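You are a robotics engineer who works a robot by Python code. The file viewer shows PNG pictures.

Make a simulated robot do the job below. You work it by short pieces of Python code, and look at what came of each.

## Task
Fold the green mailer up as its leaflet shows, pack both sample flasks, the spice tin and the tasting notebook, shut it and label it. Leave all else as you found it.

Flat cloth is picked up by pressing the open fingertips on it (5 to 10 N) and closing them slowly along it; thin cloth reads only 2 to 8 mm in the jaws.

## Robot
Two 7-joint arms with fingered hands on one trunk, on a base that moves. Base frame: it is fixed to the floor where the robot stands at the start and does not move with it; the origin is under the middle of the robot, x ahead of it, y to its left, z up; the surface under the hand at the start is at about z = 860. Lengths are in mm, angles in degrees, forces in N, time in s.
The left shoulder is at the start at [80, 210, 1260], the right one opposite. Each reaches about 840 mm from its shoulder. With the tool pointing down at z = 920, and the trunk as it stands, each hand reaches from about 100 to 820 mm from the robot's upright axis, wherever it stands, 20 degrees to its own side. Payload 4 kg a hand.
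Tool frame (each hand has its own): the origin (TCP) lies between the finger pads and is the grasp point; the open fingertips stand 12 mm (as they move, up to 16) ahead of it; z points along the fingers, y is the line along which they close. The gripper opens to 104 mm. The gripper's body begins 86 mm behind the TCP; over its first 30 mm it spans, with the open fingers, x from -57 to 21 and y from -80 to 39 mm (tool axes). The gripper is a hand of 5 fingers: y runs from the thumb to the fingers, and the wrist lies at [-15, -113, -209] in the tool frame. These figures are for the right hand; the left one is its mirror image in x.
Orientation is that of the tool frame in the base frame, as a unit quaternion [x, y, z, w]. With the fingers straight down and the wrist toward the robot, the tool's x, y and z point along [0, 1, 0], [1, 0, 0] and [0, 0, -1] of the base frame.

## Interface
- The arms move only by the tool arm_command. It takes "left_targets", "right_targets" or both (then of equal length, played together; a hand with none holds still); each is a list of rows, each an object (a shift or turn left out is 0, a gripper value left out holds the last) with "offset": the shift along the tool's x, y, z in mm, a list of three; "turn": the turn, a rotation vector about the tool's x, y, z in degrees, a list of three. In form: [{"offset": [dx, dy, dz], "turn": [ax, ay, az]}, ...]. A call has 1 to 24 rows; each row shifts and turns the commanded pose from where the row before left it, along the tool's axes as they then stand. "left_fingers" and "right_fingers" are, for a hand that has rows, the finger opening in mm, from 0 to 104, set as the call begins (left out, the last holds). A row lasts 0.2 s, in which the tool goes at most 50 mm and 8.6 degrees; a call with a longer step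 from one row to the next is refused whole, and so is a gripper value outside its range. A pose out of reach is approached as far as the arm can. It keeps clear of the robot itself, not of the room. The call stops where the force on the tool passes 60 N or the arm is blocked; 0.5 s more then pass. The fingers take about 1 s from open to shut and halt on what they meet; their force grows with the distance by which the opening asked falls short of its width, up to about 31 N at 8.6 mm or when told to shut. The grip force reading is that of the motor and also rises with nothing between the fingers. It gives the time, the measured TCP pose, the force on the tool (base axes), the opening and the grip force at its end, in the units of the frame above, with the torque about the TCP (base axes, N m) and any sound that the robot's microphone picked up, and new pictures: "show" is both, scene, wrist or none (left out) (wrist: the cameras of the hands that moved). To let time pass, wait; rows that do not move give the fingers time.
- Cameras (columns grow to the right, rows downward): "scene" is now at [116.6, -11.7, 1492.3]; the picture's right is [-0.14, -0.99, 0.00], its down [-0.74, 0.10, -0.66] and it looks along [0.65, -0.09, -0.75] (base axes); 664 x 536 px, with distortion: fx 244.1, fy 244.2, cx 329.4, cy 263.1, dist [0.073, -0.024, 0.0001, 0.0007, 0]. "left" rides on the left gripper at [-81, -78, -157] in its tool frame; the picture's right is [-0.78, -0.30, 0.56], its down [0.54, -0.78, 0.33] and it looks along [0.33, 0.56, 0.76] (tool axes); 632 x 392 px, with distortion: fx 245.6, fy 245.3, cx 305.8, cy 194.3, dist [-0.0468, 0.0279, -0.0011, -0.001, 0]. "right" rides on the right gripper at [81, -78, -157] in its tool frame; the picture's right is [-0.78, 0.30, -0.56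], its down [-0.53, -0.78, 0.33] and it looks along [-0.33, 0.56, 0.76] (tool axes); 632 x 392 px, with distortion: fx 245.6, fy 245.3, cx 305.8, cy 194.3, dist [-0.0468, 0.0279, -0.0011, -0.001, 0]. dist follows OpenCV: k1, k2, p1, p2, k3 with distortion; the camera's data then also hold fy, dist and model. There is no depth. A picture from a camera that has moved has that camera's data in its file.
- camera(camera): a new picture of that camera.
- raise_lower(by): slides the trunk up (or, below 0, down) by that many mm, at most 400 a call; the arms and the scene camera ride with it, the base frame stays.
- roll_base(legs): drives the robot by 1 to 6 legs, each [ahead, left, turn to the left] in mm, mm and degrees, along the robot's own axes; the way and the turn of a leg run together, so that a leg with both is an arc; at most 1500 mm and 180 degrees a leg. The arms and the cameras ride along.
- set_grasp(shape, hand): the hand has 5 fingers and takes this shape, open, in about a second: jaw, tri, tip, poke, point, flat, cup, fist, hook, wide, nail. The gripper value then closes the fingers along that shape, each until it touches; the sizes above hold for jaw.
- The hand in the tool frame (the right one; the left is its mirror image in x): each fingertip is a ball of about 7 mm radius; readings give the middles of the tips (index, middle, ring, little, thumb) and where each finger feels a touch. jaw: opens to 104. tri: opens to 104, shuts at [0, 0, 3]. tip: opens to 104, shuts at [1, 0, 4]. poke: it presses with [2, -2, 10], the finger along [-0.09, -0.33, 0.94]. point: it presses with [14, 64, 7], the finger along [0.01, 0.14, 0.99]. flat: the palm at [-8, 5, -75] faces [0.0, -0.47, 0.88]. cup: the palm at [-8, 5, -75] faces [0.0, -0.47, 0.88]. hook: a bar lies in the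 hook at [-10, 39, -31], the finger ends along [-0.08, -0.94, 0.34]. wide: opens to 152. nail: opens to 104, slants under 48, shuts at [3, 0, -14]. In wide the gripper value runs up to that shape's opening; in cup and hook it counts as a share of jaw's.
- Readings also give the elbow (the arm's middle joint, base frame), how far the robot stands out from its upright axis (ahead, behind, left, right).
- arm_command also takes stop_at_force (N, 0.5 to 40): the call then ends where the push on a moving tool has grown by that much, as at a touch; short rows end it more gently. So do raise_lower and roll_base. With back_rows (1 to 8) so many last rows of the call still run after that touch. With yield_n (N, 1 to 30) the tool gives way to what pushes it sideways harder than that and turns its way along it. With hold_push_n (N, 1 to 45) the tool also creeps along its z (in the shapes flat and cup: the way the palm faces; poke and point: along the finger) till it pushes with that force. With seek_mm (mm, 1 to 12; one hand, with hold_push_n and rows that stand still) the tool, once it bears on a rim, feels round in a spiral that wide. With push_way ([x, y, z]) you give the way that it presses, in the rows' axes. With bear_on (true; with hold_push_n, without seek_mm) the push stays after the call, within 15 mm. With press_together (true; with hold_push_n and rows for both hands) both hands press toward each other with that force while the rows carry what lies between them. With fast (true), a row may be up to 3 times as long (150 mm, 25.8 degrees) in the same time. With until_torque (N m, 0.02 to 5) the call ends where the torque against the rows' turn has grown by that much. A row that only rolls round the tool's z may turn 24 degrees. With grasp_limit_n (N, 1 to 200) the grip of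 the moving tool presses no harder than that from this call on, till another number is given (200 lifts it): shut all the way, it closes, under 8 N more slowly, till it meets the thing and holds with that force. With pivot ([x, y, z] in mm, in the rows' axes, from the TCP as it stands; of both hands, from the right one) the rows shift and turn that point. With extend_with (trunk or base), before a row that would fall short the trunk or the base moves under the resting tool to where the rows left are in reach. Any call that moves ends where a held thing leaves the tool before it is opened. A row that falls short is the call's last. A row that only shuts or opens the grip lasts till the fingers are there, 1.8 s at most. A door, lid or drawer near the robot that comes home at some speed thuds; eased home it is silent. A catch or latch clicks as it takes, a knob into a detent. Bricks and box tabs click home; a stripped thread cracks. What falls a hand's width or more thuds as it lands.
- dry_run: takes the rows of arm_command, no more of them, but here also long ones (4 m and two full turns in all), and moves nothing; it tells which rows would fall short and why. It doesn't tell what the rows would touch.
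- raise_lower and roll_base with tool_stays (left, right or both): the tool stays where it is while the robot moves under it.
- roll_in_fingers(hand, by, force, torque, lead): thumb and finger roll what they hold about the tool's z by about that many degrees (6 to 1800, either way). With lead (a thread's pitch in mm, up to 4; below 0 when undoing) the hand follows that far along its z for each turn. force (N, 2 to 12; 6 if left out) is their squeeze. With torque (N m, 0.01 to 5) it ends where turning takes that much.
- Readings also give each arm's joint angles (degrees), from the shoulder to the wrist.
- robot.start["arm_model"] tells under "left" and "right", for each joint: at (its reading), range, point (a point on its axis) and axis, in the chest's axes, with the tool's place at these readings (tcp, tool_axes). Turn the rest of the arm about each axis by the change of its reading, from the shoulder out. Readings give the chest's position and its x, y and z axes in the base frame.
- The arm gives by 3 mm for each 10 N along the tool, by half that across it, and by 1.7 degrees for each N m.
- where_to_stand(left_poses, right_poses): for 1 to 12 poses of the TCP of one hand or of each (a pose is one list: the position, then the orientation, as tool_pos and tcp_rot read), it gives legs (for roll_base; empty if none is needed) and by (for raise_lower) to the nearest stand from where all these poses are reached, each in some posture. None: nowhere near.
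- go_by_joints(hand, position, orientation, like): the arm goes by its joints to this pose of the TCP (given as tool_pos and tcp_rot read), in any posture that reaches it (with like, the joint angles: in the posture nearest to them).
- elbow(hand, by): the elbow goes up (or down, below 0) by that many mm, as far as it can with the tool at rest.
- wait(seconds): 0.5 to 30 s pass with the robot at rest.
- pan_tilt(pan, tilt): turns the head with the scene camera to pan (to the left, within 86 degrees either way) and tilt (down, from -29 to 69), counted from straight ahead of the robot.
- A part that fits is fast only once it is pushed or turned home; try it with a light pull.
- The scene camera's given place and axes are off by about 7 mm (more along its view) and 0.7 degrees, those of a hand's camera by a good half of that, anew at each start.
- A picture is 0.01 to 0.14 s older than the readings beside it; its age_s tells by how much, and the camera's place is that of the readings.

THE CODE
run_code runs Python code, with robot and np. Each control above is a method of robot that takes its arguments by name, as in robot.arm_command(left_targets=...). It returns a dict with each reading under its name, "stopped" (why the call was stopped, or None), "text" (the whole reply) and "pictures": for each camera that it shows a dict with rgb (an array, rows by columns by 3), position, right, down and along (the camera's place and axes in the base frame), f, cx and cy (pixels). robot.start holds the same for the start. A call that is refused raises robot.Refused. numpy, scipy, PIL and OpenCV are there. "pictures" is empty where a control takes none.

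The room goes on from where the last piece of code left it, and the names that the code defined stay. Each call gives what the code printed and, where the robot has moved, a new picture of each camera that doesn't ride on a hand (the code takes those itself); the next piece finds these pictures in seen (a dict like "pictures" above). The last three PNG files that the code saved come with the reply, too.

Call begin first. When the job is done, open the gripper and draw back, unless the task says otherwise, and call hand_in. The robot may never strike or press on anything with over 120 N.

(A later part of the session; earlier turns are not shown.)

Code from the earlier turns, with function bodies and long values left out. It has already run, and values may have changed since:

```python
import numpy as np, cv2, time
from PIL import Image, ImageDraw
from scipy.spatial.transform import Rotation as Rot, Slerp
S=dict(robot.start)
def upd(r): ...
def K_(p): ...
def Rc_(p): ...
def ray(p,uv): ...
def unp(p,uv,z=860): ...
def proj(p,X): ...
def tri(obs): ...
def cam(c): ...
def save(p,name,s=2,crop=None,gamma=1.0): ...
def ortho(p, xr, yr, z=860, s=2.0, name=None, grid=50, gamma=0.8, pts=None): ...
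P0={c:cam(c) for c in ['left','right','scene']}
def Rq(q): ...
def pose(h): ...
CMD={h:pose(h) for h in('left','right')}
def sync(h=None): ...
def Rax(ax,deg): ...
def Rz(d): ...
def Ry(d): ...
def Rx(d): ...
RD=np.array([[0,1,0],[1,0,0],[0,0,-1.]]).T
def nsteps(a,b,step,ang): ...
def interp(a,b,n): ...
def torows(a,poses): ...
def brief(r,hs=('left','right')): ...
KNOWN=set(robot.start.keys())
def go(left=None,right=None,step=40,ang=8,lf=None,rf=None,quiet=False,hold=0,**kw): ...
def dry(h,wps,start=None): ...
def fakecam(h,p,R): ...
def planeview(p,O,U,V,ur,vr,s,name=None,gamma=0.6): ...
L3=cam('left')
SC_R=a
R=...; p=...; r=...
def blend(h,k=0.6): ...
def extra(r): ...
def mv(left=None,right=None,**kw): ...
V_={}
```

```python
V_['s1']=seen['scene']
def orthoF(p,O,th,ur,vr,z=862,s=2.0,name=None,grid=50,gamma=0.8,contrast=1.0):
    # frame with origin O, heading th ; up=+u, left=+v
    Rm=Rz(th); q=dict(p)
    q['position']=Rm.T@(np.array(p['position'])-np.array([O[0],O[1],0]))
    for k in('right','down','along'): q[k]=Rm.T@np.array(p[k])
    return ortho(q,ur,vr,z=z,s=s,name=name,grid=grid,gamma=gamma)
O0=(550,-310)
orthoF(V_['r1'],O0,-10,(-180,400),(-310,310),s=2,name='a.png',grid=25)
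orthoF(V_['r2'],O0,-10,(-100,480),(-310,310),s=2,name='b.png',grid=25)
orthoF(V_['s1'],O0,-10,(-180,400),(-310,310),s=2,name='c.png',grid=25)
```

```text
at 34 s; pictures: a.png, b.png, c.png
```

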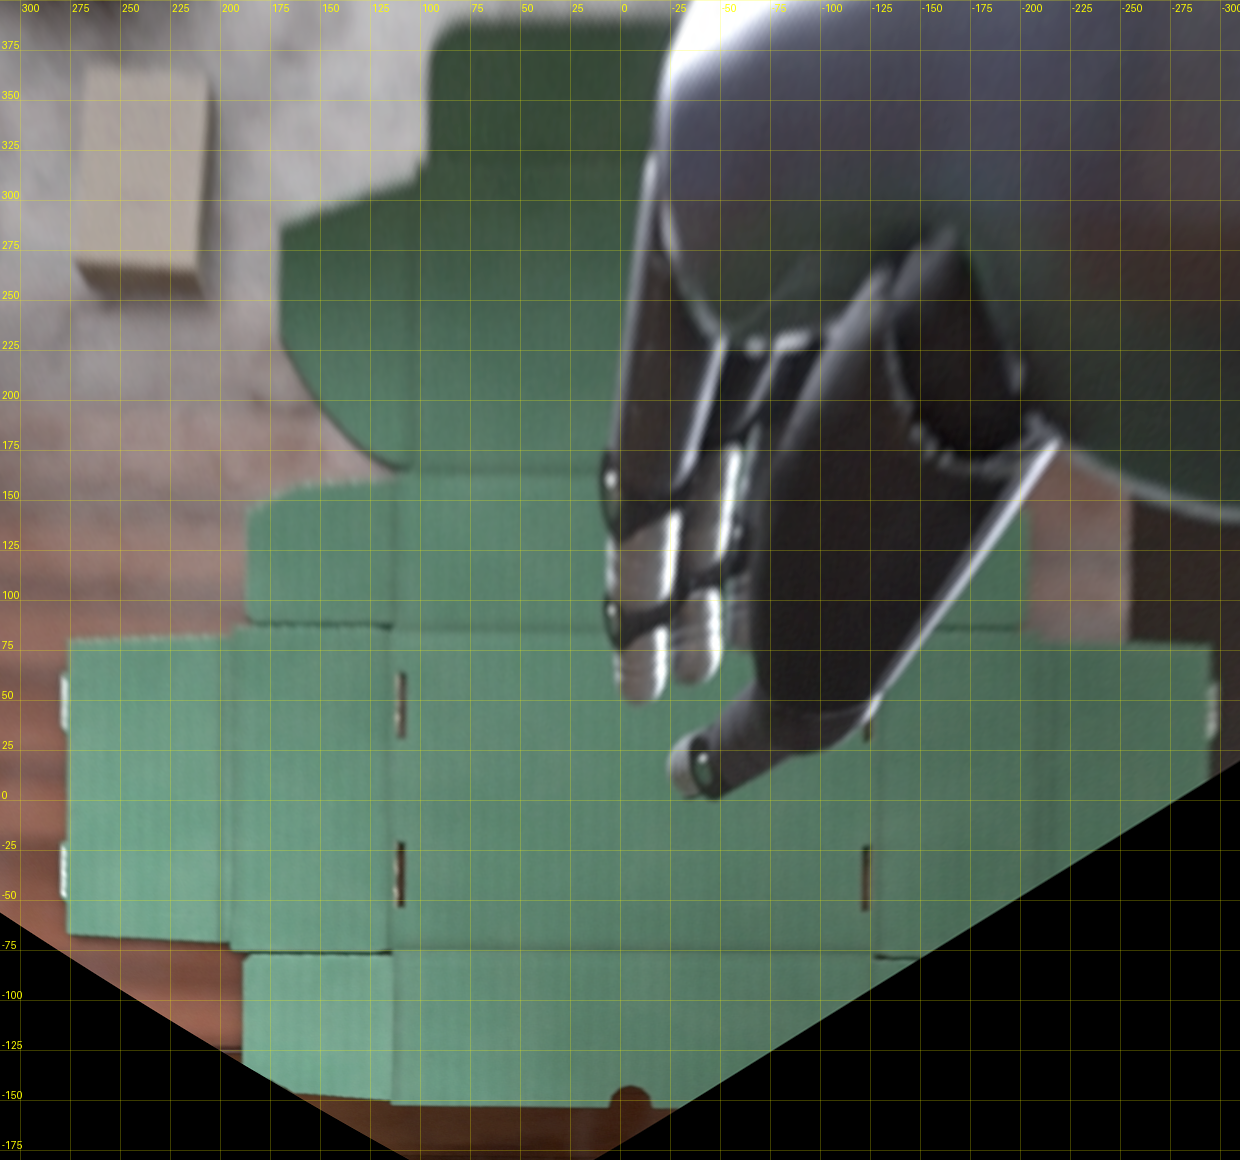

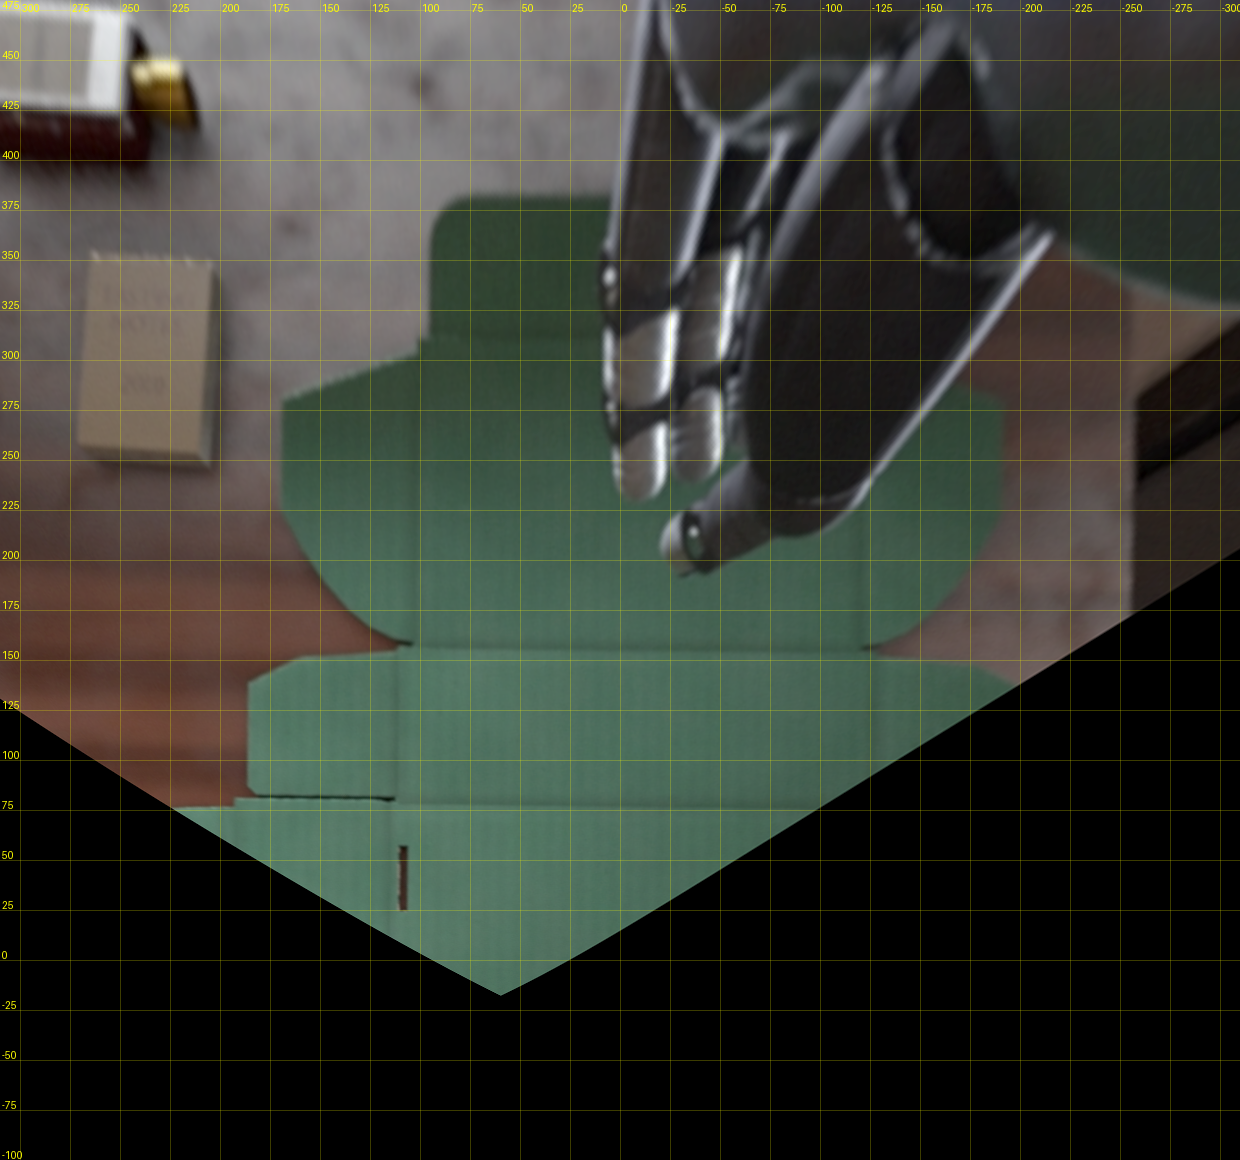

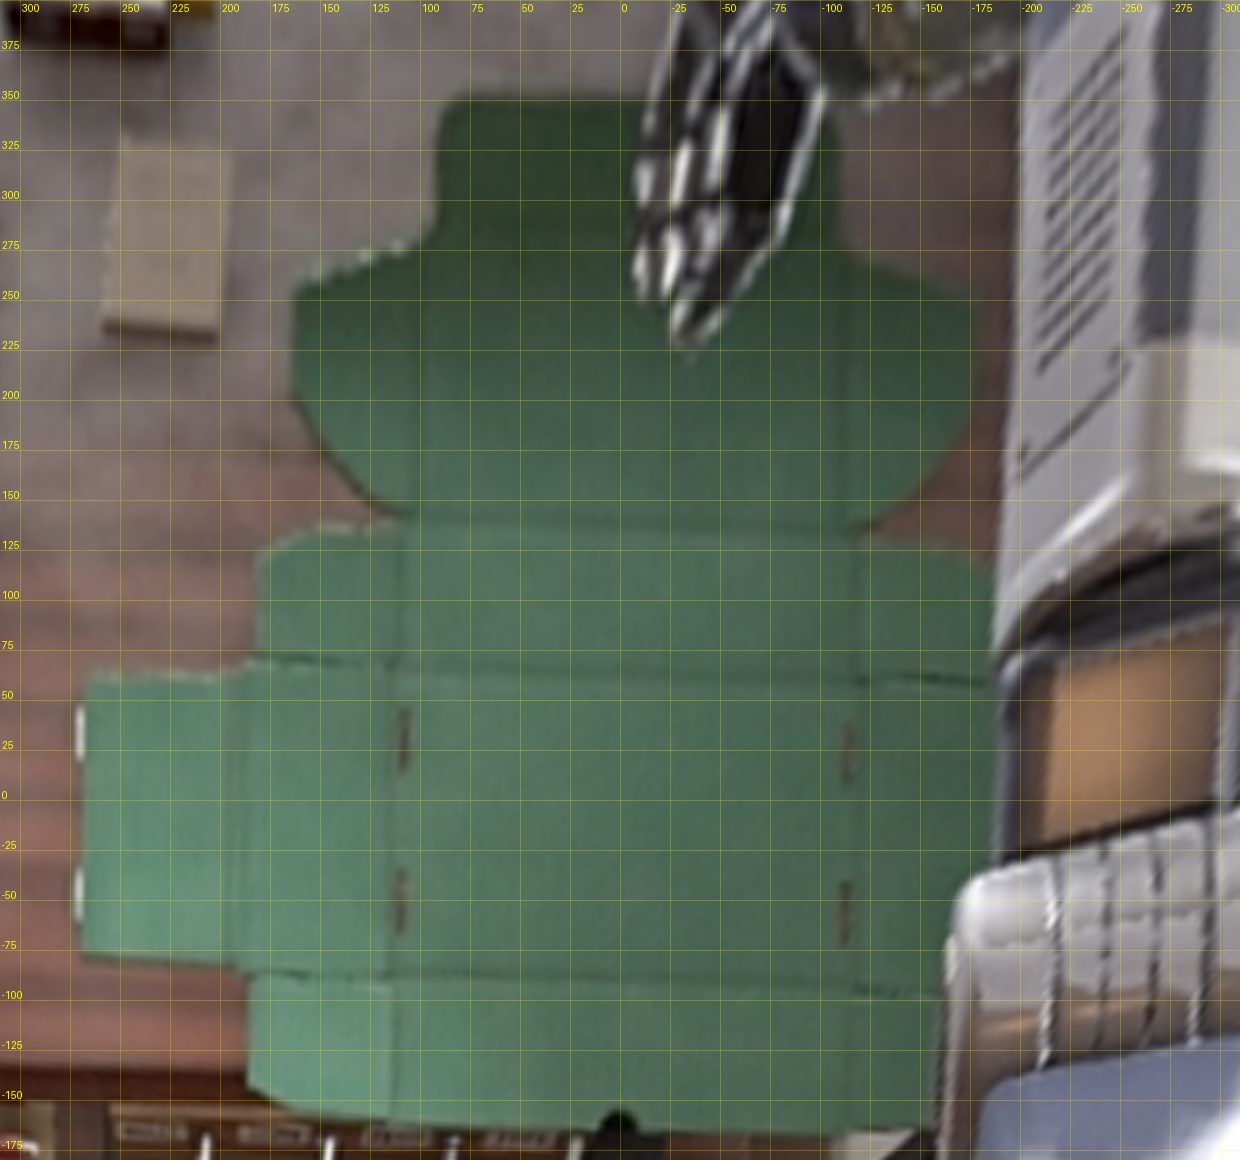

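```python
mv(right=([560,-330,1020],Rz(45)@RD),quiet=True); V_['r3']=cam('right')
mv(right=([470,-300,1000],Rz(-20)@RD),quiet=True); V_['r4']=cam('right')
mv(right=([440,-380,1080],Rz(20)@RD),left=([620,30,1020],Rz(-60)@Ry(-5)@RD),quiet=True); V_['r5']=cam('right'); V_['l2']=cam('left')
mv(left=([600,-60,980],Rz(-25)@RD),quiet=True); V_['l3']=cam('left')
mv(left=([500,-40,930],Rz(-45)@Ry(-10)@RD),quiet=True); V_['l4']=cam('left')
mv(left=([520,150,1020],Rz(-10)@RD),quiet=True); V_['l5']=cam('left'); V_['s2']=cam('scene')
ims=[orthoF(V_[k],O0,-10,(-180,400),(-310,310),s=0.7,grid=0) for k in ['r3','r4','r5','l1','l2','l3','l4','l5','s2']]
w,h=ims[0].size
M=Image.new('RGB',(w*3,h*3))
for i,im in enumerate(ims): M.paste(im,((i%3)*w,(i//3)*h))
M.save('a.png')
print(S['stands out'])
```

```text
[585.0, 270.0, 302.0, 478.0]
at 45 s; pictures: scene, a.png
```

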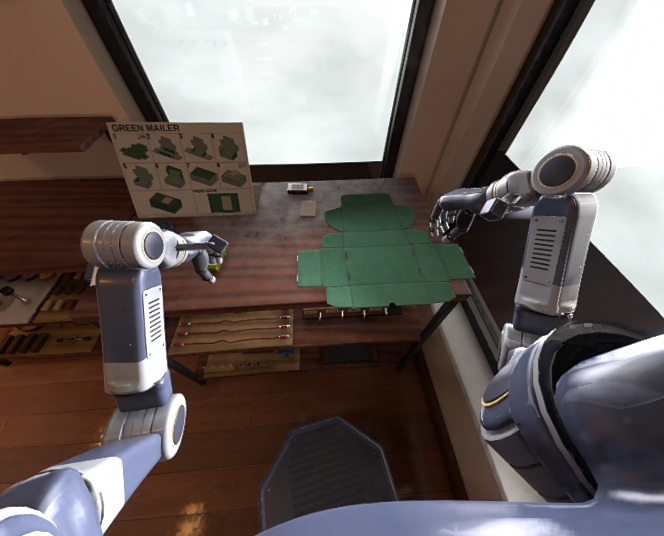

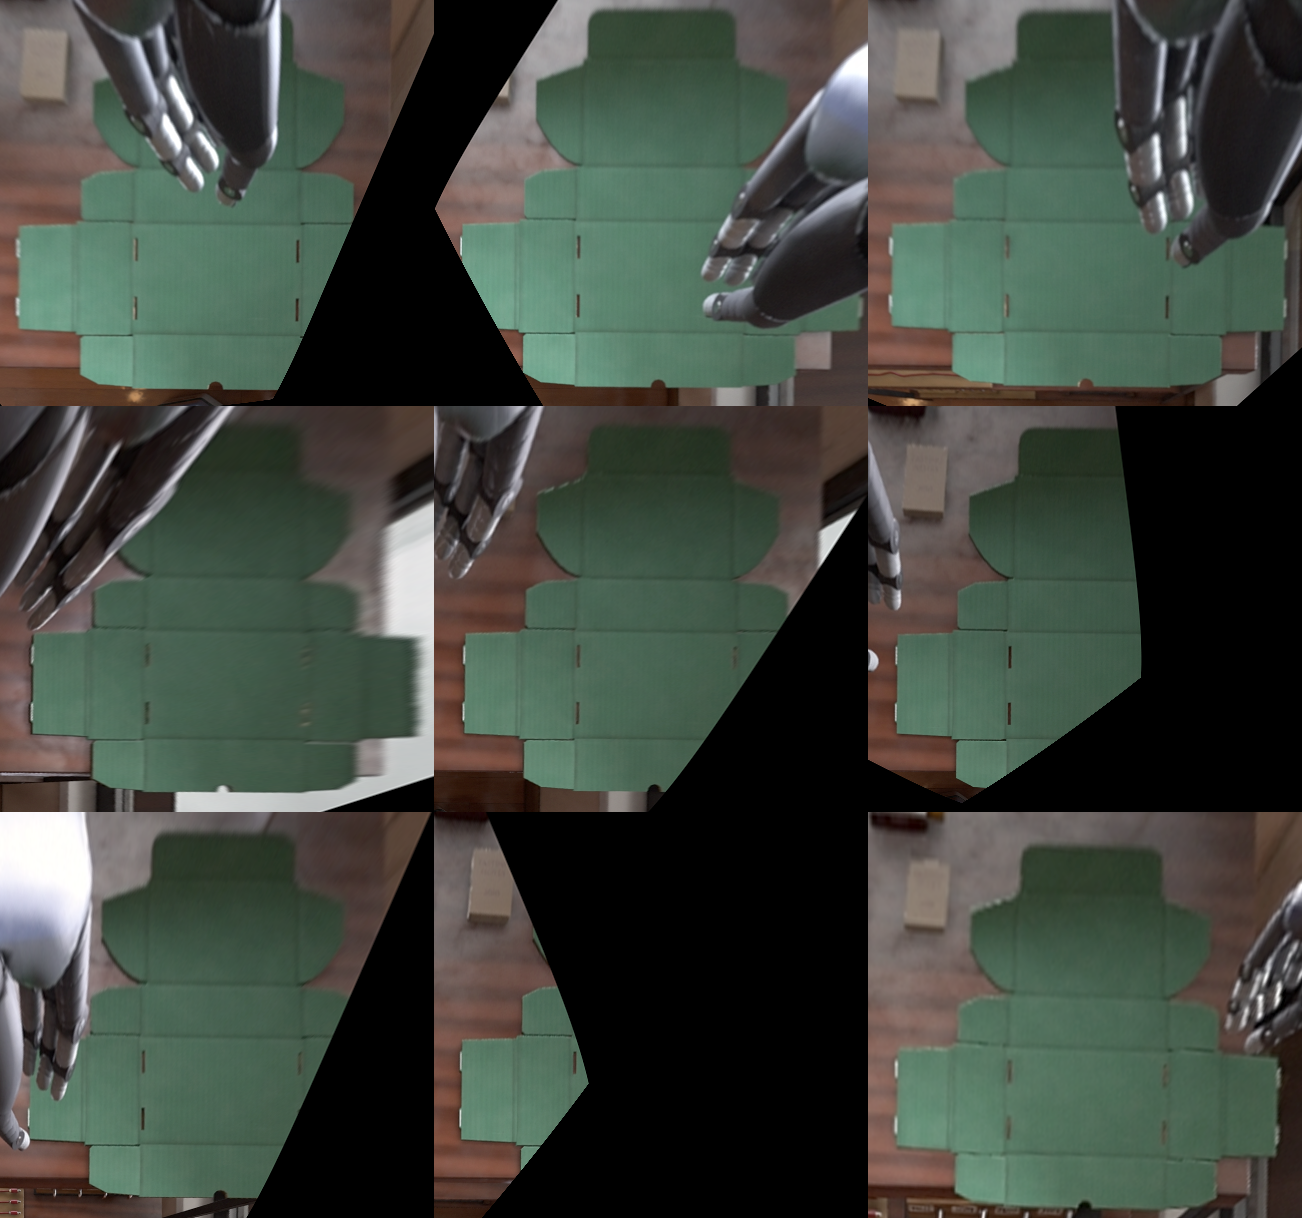

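```python
mv(right=([450,-280,1080],Rz(0)@RD),quiet=True)
from scipy.optimize import least_squares
def green(a):
    a=a.astype(np.float32); return np.clip((a[...,1]-a[...,0])/(a[...,1]+a[...,0]+10),-0.02,0.10)
ur=(-200,440);vr=(-330,330)
OR={k:np.array(orthoF(V_[k],O0,-10,ur,vr,s=2,grid=0,gamma=1.0)) for k in V_}
OR['s0']=np.array(orthoF(P0['scene'],O0,-10,ur,vr,s=2,grid=0,gamma=1.0)); V_['s0']=P0['scene']
OR['r0']=np.array(orthoF(P0['right'],O0,-10,ur,vr,s=2,grid=0,gamma=1.0)); V_['r0']=P0['right']
G={k:cv2.GaussianBlur(green(OR[k]),(0,0),2.0) for k in OR}
feats={'slLf':('r1',47,109),'slLn':('r1',-37,110),'slRn':('r1',-38,-123),'slRf':('r3',42,-115),'iLf':('r1',81,276),'iLn':('r1',-67,276),'eFL':('r1',-74,190),'notch':('r1',-147,-5),'dustL':('r1',288,170),'eBL':('r1',147,185),'dLn':('r1',162,120),'eBLn':('r1',86,190),'tuckL':('r4',380,90),'tuckR':('r4',378,-118),'dustR':('r4',285,-190),'dRn':('r4',158,-140),'iRn':('r5',-68,-283),'iRf':('r1',77,-295),'eFR':('r5',-76,-198),'eFL2':('r5',-135,188),'eFR2':('r4',-145,-195),'lidL':('r4',310,98),'lidR':('r4',308,-122)}
obs=[]
for f,(ref,u,v) in feats.items():
    cx=int((vr[1]-v)*2);cy=int((ur[1]-u)*2);hw=44
    T=G[ref][cy-hw:cy+hw+1,cx-hw:cx+hw+1]
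    for k in G:
        sw=hw+(75 if k[0]=='s' else 40)
        y0=max(cy-sw,0);x0=max(cx-sw,0)
        I=G[k][y0:cy+sw+1,x0:cx+sw+1]
        m=cv2.matchTemplate(I,T,cv2.TM_CCOEFF_NORMED); _,mx,_,loc=cv2.minMaxLoc(m)
        px=x0+loc[0]+hw;py=y0+loc[1]+hw
        patch=OR[k][py-hw:py+hw+1,px-hw:px+hw+1]
        if mx>(0.8 if f.startswith('sl') else 0.93) and (patch.sum(2)==0).mean()<0.001 and 0<loc[0]<m.shape[1]-1 and 0<loc[1]<m.shape[0]-1:
            X=Rz(-10)@np.array([ur[1]-py/2,vr[1]-px/2,862])+np.array([*O0,0])
            obs.append((f,k,proj(V_[k],X)[0],X))
print(len(obs),{k:sum(o[1]==k for o in obs) for k in G})
FN=list(feats)
def corr(p,d):
    q=dict(p); Rc=Rc_(p); q['position']=np.array(p['position'])+Rc.T@d[:3]
    A=Rot.from_rotvec(np.radians(d[3:])).as_matrix().T@Rc; q['right'],q['down'],q['along']=A; return q
X0=np.array([np.mean([o[3] for o in obs if o[0]==f],0) for f in FN])
def res(x,full=False):
    D={'l':x[:6],'r':x[6:12],'s':x[12:18]};X=x[18:].reshape(-1,3)
    C={k:corr(V_[k],D[k[0]]) for k in V_}
    e=np.array([proj(C[k],X[FN.index(f)])[0]-uv for f,k,uv,_ in obs])
    if full: return e
    pr=np.r_[x[:3]/3,x[3:6]/0.35,x[6:9]/3,x[9:12]/0.35,x[12:15]/np.array([5,5,9]),x[15:18]/0.6]
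    zp=[(X[i,2]-862)/(0.7 if f.startswith('sl') else 5) for i,f in enumerate(FN)]
    return np.r_[e.ravel()/0.5,pr,zp]
sol=least_squares(res,np.r_[np.zeros(18),X0.ravel()],loss='soft_l1')
np.set_printoptions(precision=2)
print(sol.x[:18].reshape(3,6)); e=res(sol.x,True); print('rms',np.sqrt((e**2).mean()),np.median(abs(e)))
for k in V_: print(k,np.round(np.mean([e[i] for i,o in enumerate(obs) if o[1]==k],0),2),np.round(np.std([e[i] for i,o in enumerate(obs) if o[1]==k],0),2))
for f,X in zip(FN,sol.x[18:].reshape(-1,3)): print(f,Rz(10)@(X-np.array([*O0,0])),sum(o[0]==f for o in obs))
```

```text
190 {'l1': 14, 'r1': 12, 'r2': 7, 's1': 16, 'r3': 14, 'r4': 16, 'r5': 18, 'l2': 16, 'l3': 11, 'l4': 13, 'l5': 4, 's2': 20, 's0': 14, 'r0': 15}
[[ 3.6   4.32 -4.02  0.38  0.1   0.06]
 [-6.87  7.97  4.05  0.04 -0.13  0.31]
 [-1.58 -1.07 -2.12  0.27  0.16 -0.53]]
rms 0.4430074865746533 0.22020009844742106
l1 [-0.04 -0.2 ] [0.47 0.25]
r1 [ 0.43 -0.1 ] [0.23 0.32]
r2 [-0.23 -0.06] [0.13 0.49]
s1 [0.01 0.06] [0.17 0.21]
r3 [-0.03  0.96] [0.21 0.59]
r4 [-0.36  0.13] [0.31 0.28]
r5 [-0.21 -0.08] [0.47 0.38]
l2 [0.26 0.  ] [0.2  0.28]
l3 [-0.3   0.03] [0.2  0.21]
l4 [-0.03  0.01] [0.42 0.21]
l5 [-0.13  0.69] [0.07 0.18]
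s2 [0.04 0.02] [0.12 0.19]
s0 [-0.1  -0.15] [0.28 0.43]
r0 [ 0.69 -0.57] [0.31 0.47]
slLf [ 35.57 105.16 861.51] 12
slLn [-44.88 106.98 861.7 ] 11
slRn [ -47.85 -117.13  862.06] 4
slRf [  32.66 -117.04  862.57] 4
iLf [ 69.22 266.91 861.66] 11
iLn [-73.07 268.04 860.61] 11
eFL [-80.3  184.76 861.  ] 11
notch [-151.62   -3.11  862.22] 7
dustL [266.48 162.64 863.1 ] 12
eBL [131.91 177.79 862.1 ] 14
dLn [146.47 115.12 861.6 ] 13
eBLn [ 73.85 183.43 861.91] 12
tuckL [355.89  90.29 863.27] 11
tuckR [ 353.27 -110.04  862.63] 3
dustR [ 260.55 -177.1   863.76] 8
dRn [ 141.77 -130.95  862.  ] 1
iRn [ -76.1  -280.37  860.76] 5
iRf [  60.37 -279.67  863.26] 5
eFR [ -85.49 -196.16  861.62] 5
eFL2 [-142.13  182.23  861.15] 9
eFR2 [-151.52 -181.11  862.77] 3
lidL [290.08  98.53 862.11] 11
lidR [ 287.33 -114.03  861.23] 7
at 46 s; pictures: scene
```

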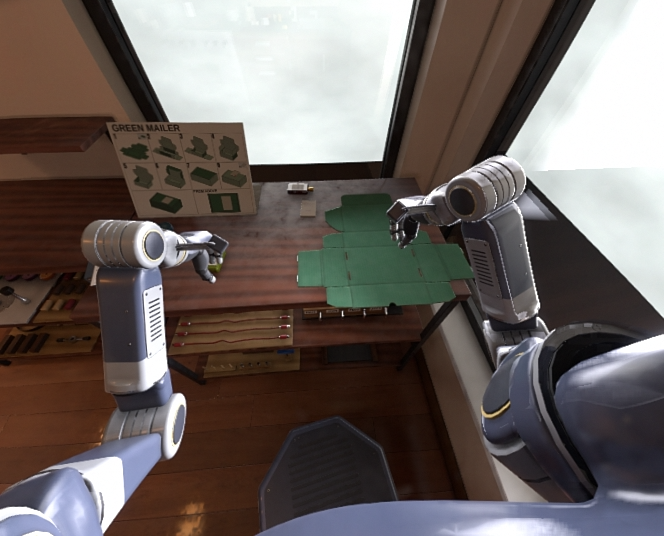

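```python
CAL={'left':sol.x[:6].copy(),'right':sol.x[6:12].copy(),'scene':sol.x[12:18].copy()}
def cam(c):
    p=robot.camera(camera=c)['pictures'][c]; q=corr(p,CAL[c]); q['raw']={k:v for k,v in p.items() if k!='rgb'}; q['name']=c; return q
def tips(h):
    p,R=pose(h); return p+np.array(S[h+'_fingertips'])@R.T
ims=[]
for h in('left','right'):
    c=cam(h); im=Image.fromarray((255*(c['rgb']/255.)**0.7).astype(np.uint8)).crop((240,160,400,340)).resize((640,720),Image.LANCZOS); d=ImageDraw.Draw(im)
    for cc,col in((c,'red'),(c['raw'],'cyan')):
        for X in tips(h)[[0,1,4]]:
            u,v=proj(cc,X)[0]; r=7*245.6/((X-cc['position'])@cc['along'])*4
            u=(u+0.5-240)*4;v=(v+0.5-160)*4; d.ellipse([u-r,v-r,u+r,v+r],outline=col)
    ims.append(np.array(im))
Image.fromarray(np.hstack(ims)).save('a.png')
VC={k:corr(V_[k],CAL[{'l':'left','r':'right','s':'scene'}[k[0]]]) for k in V_}
OB=Rz(-10)@np.array([-6.2,-5.6,0])+np.array([*O0,0]); print(OB)
orthoF(VC['r4'],OB,-10.6,(-170,390),(-300,300),s=2,name='b.png',grid=25)
orthoF(VC['l3'],OB,-10.6,(-170,390),(-100,300),s=2.4,name='c.png',grid=25)
```

```text
[ 542.92 -314.44    0.  ]
at 46 s; pictures: a.png, b.png, c.png
```

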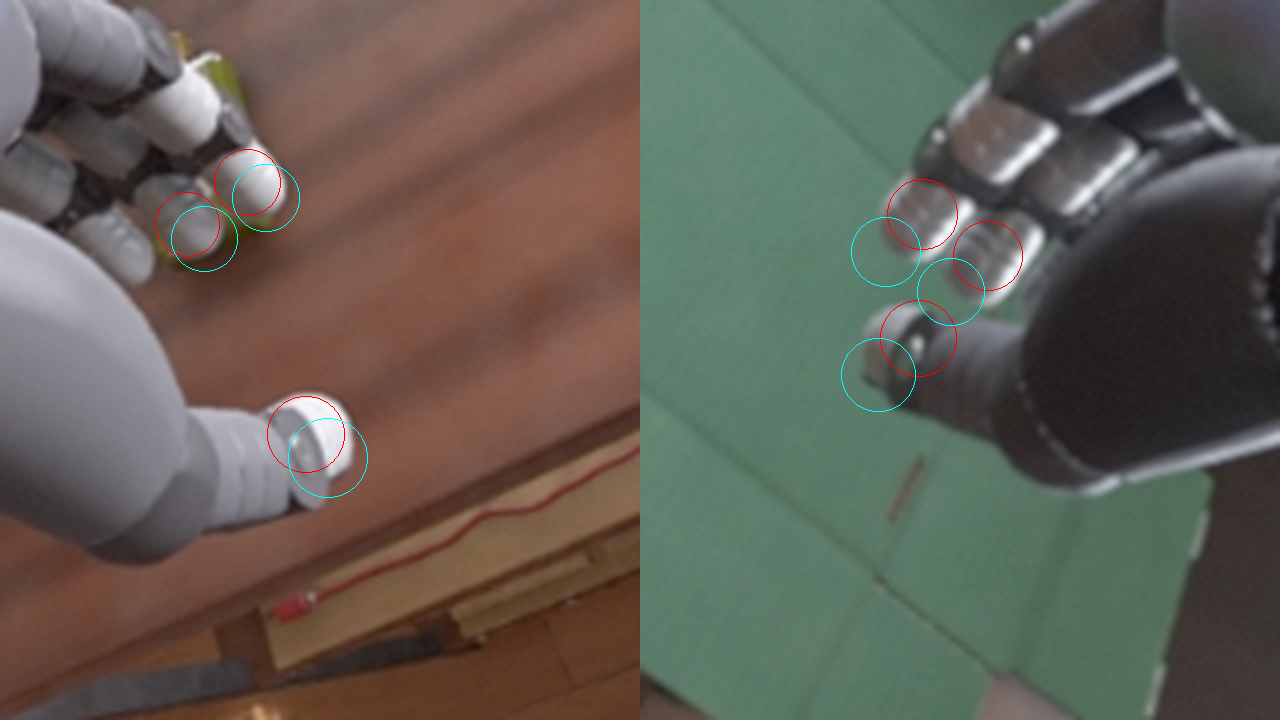

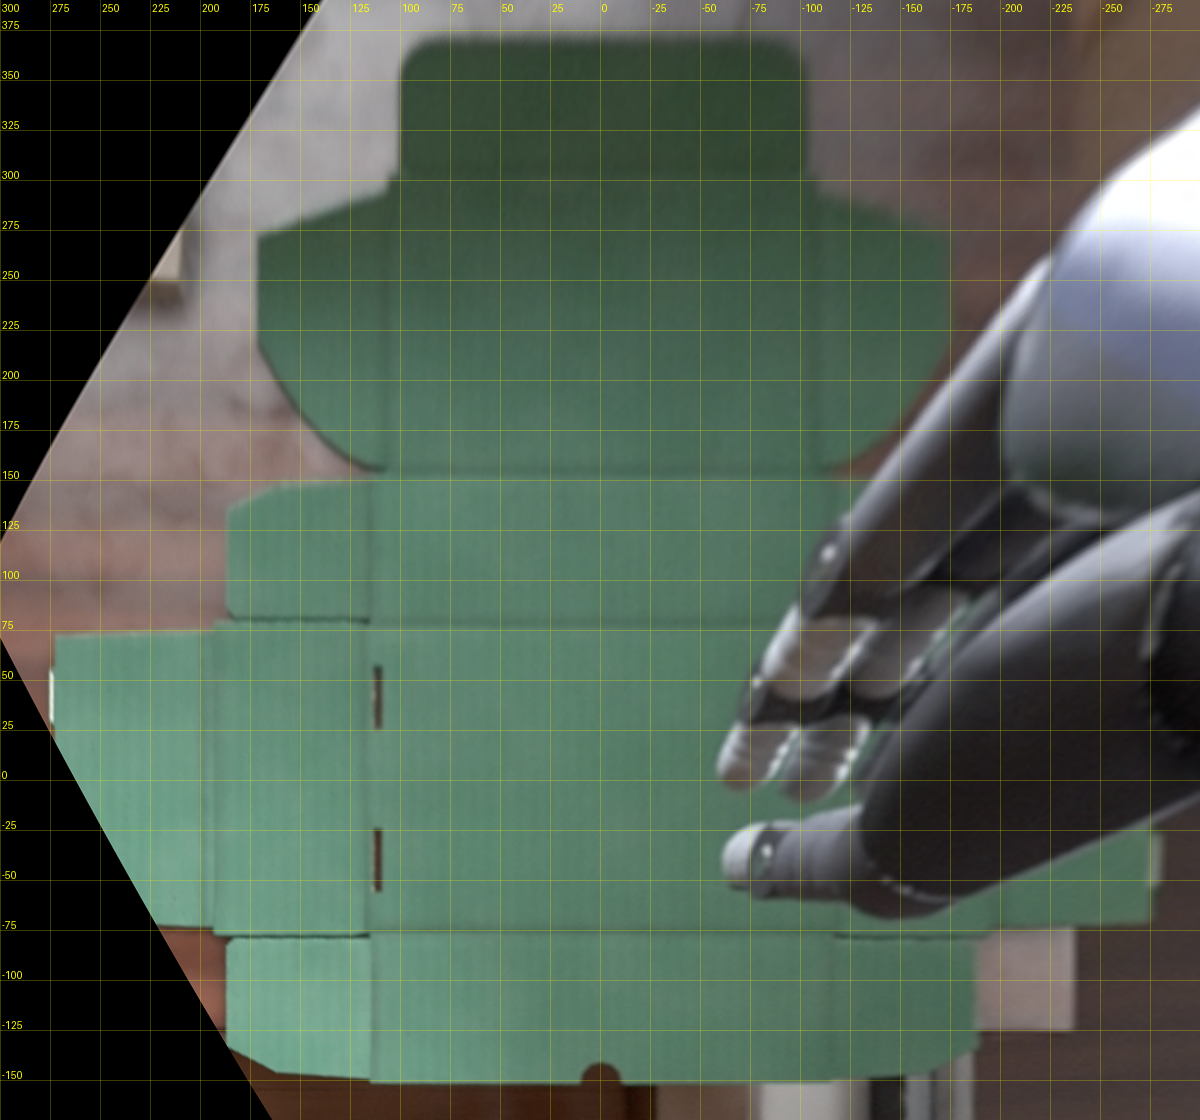

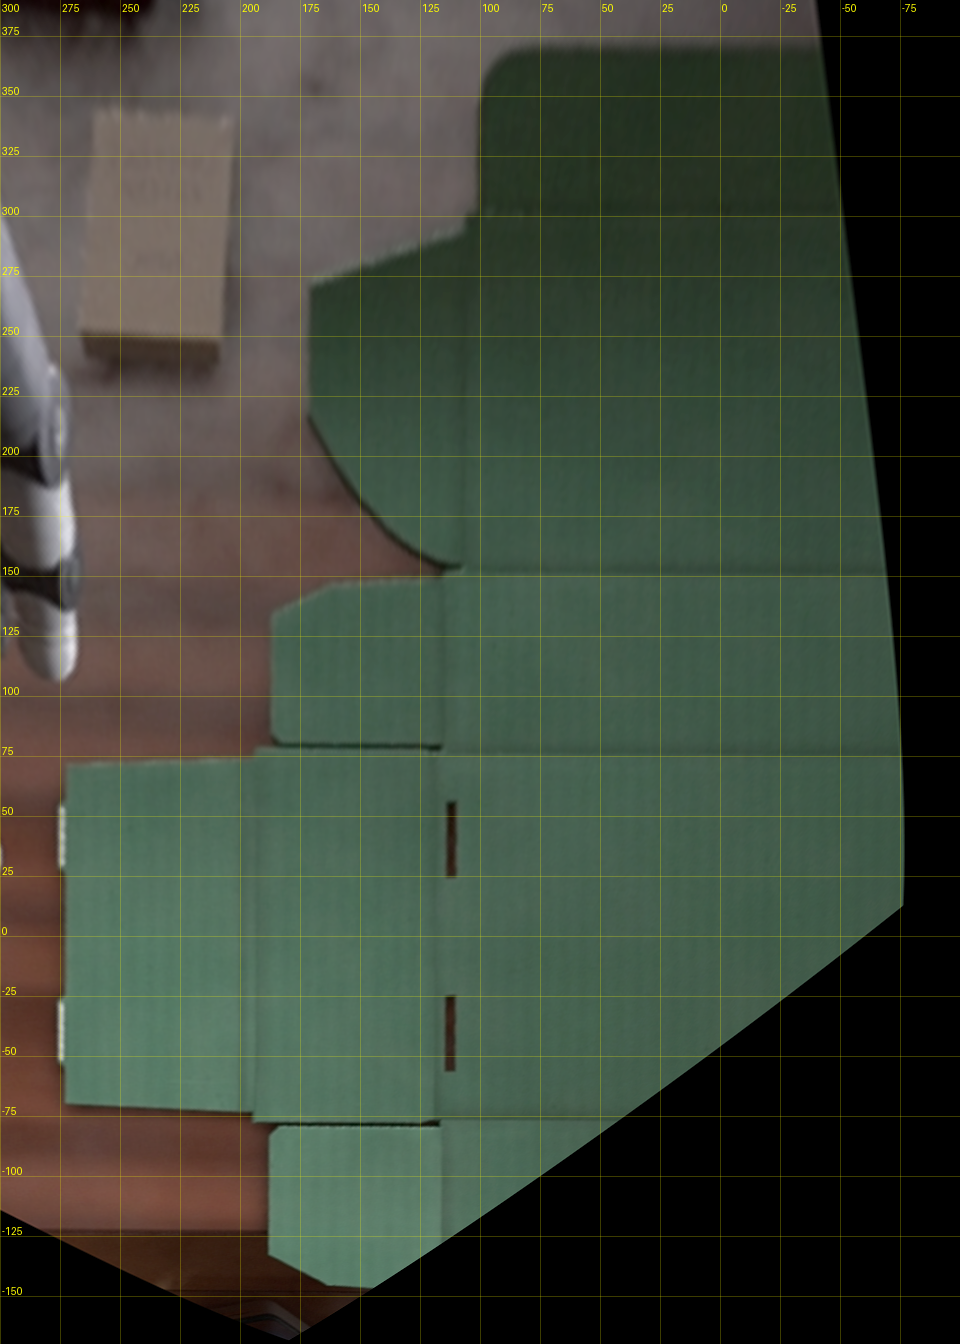

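```python
TH=-10.6; RT=Rz(TH); OT=np.array([542.9,-314.4,0])
def T2B(p): return np.array(p,float)@RT.T+OT
def B2T(p): return (np.array(p,float)-OT)@RT
def PT(p,R=None): return (T2B(p) if p is not None else None, RT@R if R is not None else None)
def poseT(h):
    p,R=pose(h); return B2T(p),RT.T@R
def tipsT(h): return B2T(tips(h))
def oT(c,ur,vr,z=862,s=2,name=None,grid=25,gamma=0.8): return orthoF(c,OT,TH,ur,vr,z=z,s=s,name=name,grid=grid,gamma=gamma)
def brief(r,hs=('left','right')):
    out=[f"t={r.get('time_s')}"]
    if r.get('stopped'): out.append('STOP:'+str(r['stopped'])[:110])
    for h in hs:
        if h+'_tool_pos' in r:
            out.append(f"\n {h[0].upper()} T={np.round(B2T(r[h+'_tool_pos']),1)} F={np.round(np.array(r[h+'_wrist_force'])@RT,1)} M={np.round(np.array(r[h+'_torque'])@RT,2)} w={r[h+'_width']} g={r[h+'_grasp_force']}")
    print(' '.join(out))
def roll(legs,**kw):
    before={h:pose(h) for h in('left','right')}
    r=upd(robot.roll_base(legs=legs,**kw)); extra(r)
    sync(); x,y,hd=S['robot x, y, heading']; print('base T',B2T([x,y,0]),hd-TH,r['stopped'],S['stands out']); return r
def lift(by,**kw):
    r=upd(robot.raise_lower(by=by,**kw)); extra(r); sync(); print(S['chest position'],S['trunk travel left (down, up)'],r['stopped']); return r
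print(B2T([0,0,0]))
# base front corner & shelf board corner
c1=VC['s2']; c2=corr(L3,CAL['left']); c3=corr(P0['left'],CAL['left'])
print(tri([(corr(P0['scene'],CAL['scene']),(306.5,360)),(c2,(579,228.5)),(c3,(494.5,245))]))
r=roll([[0,0,-10.6]])
r=upd(robot.pan_tilt(pan=0,tilt=62))
c=cam('scene'); save(c,'a.png',2,gamma=0.7)
```

```text
[-591.47  209.17    0.  ]
(array([503.56,  27.39, 457.48]), [array([-0.5,  0.2]), array([-0.6,  0.5]), array([ 1.2, -1. ])])
base T [-595.51  212.28    0.  ] 0.0 None [585.0, 270.0, 302.0, 464.0]
at 49 s; pictures: scene, a.png
```

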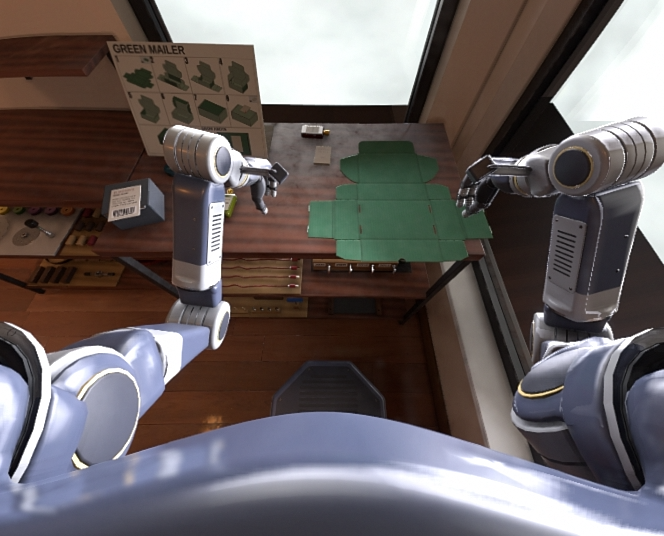

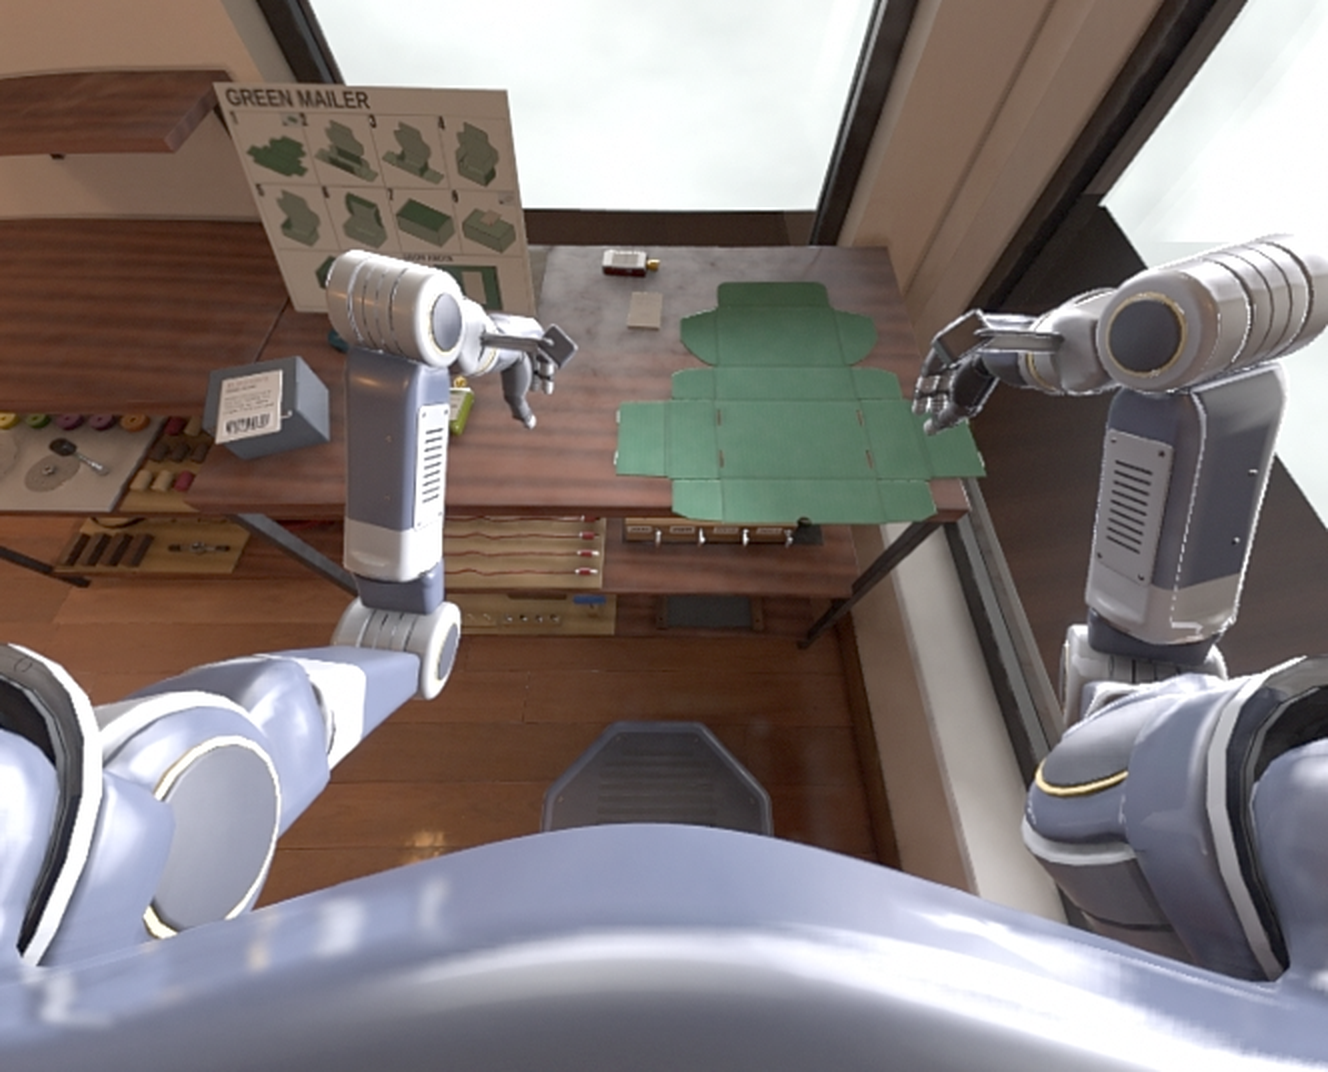

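```python
mv(right=PT([-100,60,1000],RD))
print(B2T(S['right_elbow']),S['stands out'])
AM=robot.start['arm_model']
def fk(h,q,chest=None):
    m=AM[h]; R=np.eye(3);t=np.zeros(3);pts=[]
    for i in range(7):
        a=np.array(m['axis'][i]);a/=np.linalg.norm(a);p=np.array(m['point'][i])
        pts.append(R@p+t)
        Ri=Rot.from_rotvec(a*np.radians(q[i]-m['at'][i])).as_matrix()
        t=t+R@(p-Ri@p);R=R@Ri
    tcp=R@np.array(m['tcp'])+t; Rt=R@np.array(m['tool_axes']).T
    C=np.array(S['chest axes']).T; o=np.array(S['chest position']) if chest is None else chest
    return C@tcp+o,C@Rt,np.array(pts)@C.T+o
for h in('left','right'):
    p,R,pts=fk(h,S[h+'_joint angles']); print(p-pose(h)[0],np.degrees(Rot.from_matrix(R.T@pose(h)[1]).magnitude())); print(B2T(pts))
c=cam('scene')
print(B2T(unp(c,[(330,360.5)],z=300)),B2T(unp(c,[(330,360.5)],z=200)),B2T(unp(c,[(430,340)],z=0)))
a=corr(SC_R,CAL['scene']);
print([ (B2T(t[0]),t[1]) for t in [tri([(c,(473,263)),(corr(P0['scene'],CAL['scene']),(489,336))])]])
oT(c,(-350,550),(-400,1100),s=0.9,name='a.png',grid=50)
```

```text
t=50.1 
 R T=[-101.7   57.7 1002.5] F=[-0.7  0.6 -0.7] M=[-0.01  0.01  0.  ] w=8.6 g=0.0
   err right [-2.14 -1.97  2.5 ] 0.2 q [37.6, 39.1, -59.2, 112.2, 17.8, -96.9, 33.6]
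[-379.53 -124.74 1019.5 ] [585.0, 270.0, 302.0, 404.0]
[-3.82 -0.31  0.63] 0.14419564429674558
[[-512.26  418.41 1330.95]
 [-512.24  418.43 1260.95]
 [-463.78  428.64 1185.76]
 [-367.43  455.87 1000.15]
 [-319.01  435.58 1082.93]
 [-184.43  394.87 1230.82]
 [-143.09  387.48 1174.79]]
[-4.23  0.59 -0.7 ] 0.1928597748823916
[[-513.18   -1.58 1330.87]
 [-513.16   -1.57 1260.87]
 [-468.32  -36.26 1191.08]
 [-380.31 -126.05 1021.63]
 [-339.32  -69.42 1090.34]
 [-219.19   42.73 1211.23]
 [-177.09   42.66 1155.21]]
[[-352.89  200.47  300.  ]] [[-341.29  199.64  200.  ]] [[-200.07 -382.28    0.  ]]
[(array([ -67.55, -305.08,  698.45]), [array([ 0.1, -0. ]), array([-0.1,  0. ])])]
at 50 s; pictures: scene, a.png
```

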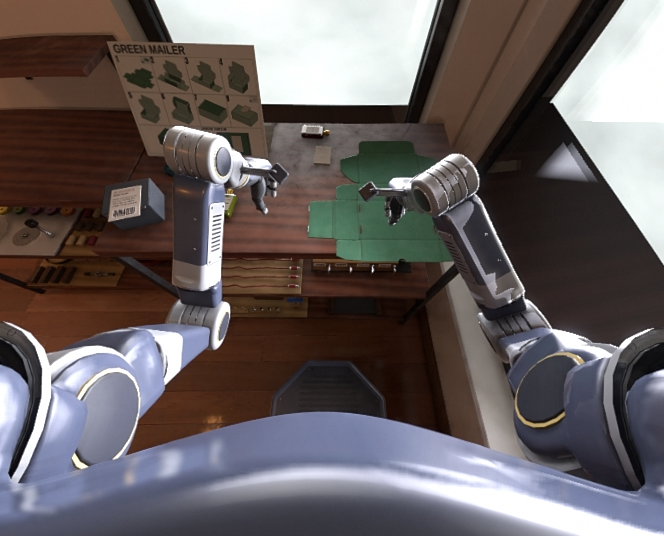

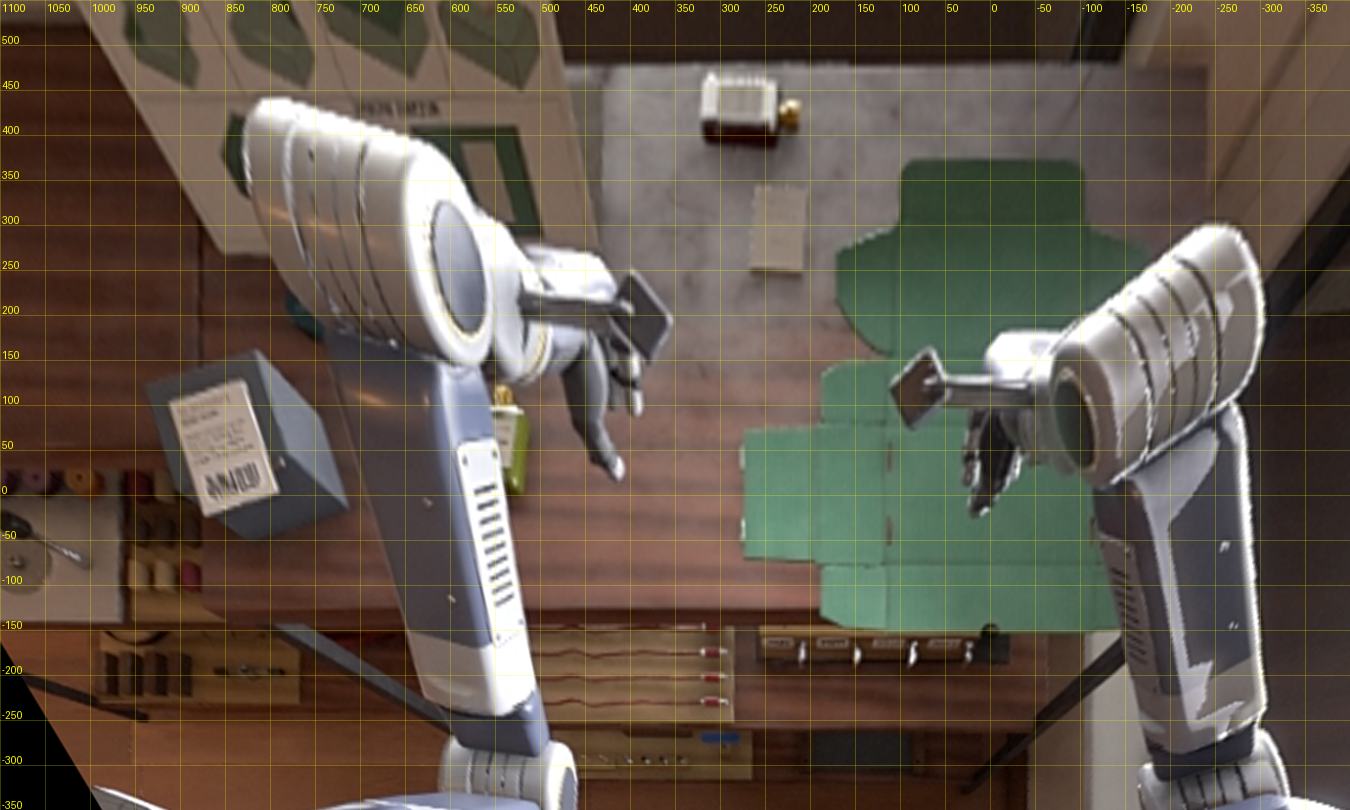

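```python
def shape(h,s):
    r=upd(robot.set_grasp(shape=s,hand=h)); extra(r); return r
def grip(h,w,n=1,**kw):
    r=upd(robot.arm_command(**{h+'_targets':[{}]*n,h+'_fingers':w},**kw)); extra(r); return r
def toolview(c,h,plane='yz',off=0,s=2,name=None,ar=(-130,110),zr=(-170,30)):
    p,R=pose(h)
    A=R[:,1] if plane=='yz' else R[:,0]; N=R[:,0] if plane=='yz' else R[:,1]
    a=planeview(c,p+N*off,A,-R[:,2],ar,(-zr[1],-zr[0]),s,None,0.6)
    im=Image.fromarray(a); d=ImageDraw.Draw(im,'RGBA')
    for g in range(-200,200,20):
        x=(g-ar[0])*s; d.line([(x,0),(x,im.height)],fill=(255,255,0,50 if g else 130)); d.text((x+1,0),str(g),fill=(255,255,0))
        y=(g-zr[0])*s; d.line([(0,y),(im.width,y)],fill=(255,255,0,50 if g else 130)); d.text((0,y),str(g),fill=(255,255,0))
    if name: im.save(name)
    return im
def mont(ims,nc,name):
    ims=[Image.fromarray(i) if isinstance(i,np.ndarray) else i for i in ims]
    w=max(i.width for i in ims);h=max(i.height for i in ims); nr=(len(ims)+nc-1)//nc
    M=Image.new('RGB',(w*nc,h*nr))
    for i,im in enumerate(ims): M.paste(im,((i%nc)*w,(i//nc)*h))
    M.save(name)
Rl=Rz(-50)@Ry(-40)@RD
pl=PT([60,360,1000],Rl)
c=fakecam('left',*pl); print(B2T(c['position']),proj(c,T2B([[-40,120,990],[-100,120,1150]])))
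dry('left',pl)
mv(left=pl,right=PT([-40,120,990],RD))
c=cam('left'); save(c,'a.png',2,gamma=0.7); toolview(c,'right',name='b.png',s=3)
```

```text
[-105.33  431.01 1070.13] [[ 523.02   57.69]
 [ 628.44 -426.53]]
every row is in reach
left fingertips at the last pose, as now bent (base frame): [[674.0, 3.0, 1016.0], [689.0, 11.0, 1016.0], [702.0, 22.0, 1019.0], [711.0, 34.0, 1029.0], [658.0, 43.0, 981.0]]
t=52.8 
 L T=[  61.4  357.5 1001.4] F=[-0.2  0.2 -1. ] M=[ 0.01  0.04 -0.01] w=37.8 g=0.0 
 R T=[-39.8 119.5 989.6] F=[-0.2  0.7  0.5] M=[0.   0.03 0.03] w=8.6 g=0.0
   err left [ 0.9  -2.72  1.4 ] 0.4 q [19.9, 37.2, -8.6, 64.8, 75.0, -66.1, -70.7]
   err right [ 0.14 -0.51 -0.4 ] 0.2 q [22.1, 47.3, -57.0, 95.1, 17.3, -90.2, 41.1]
at 53 s; pictures: scene, a.png, b.png
```

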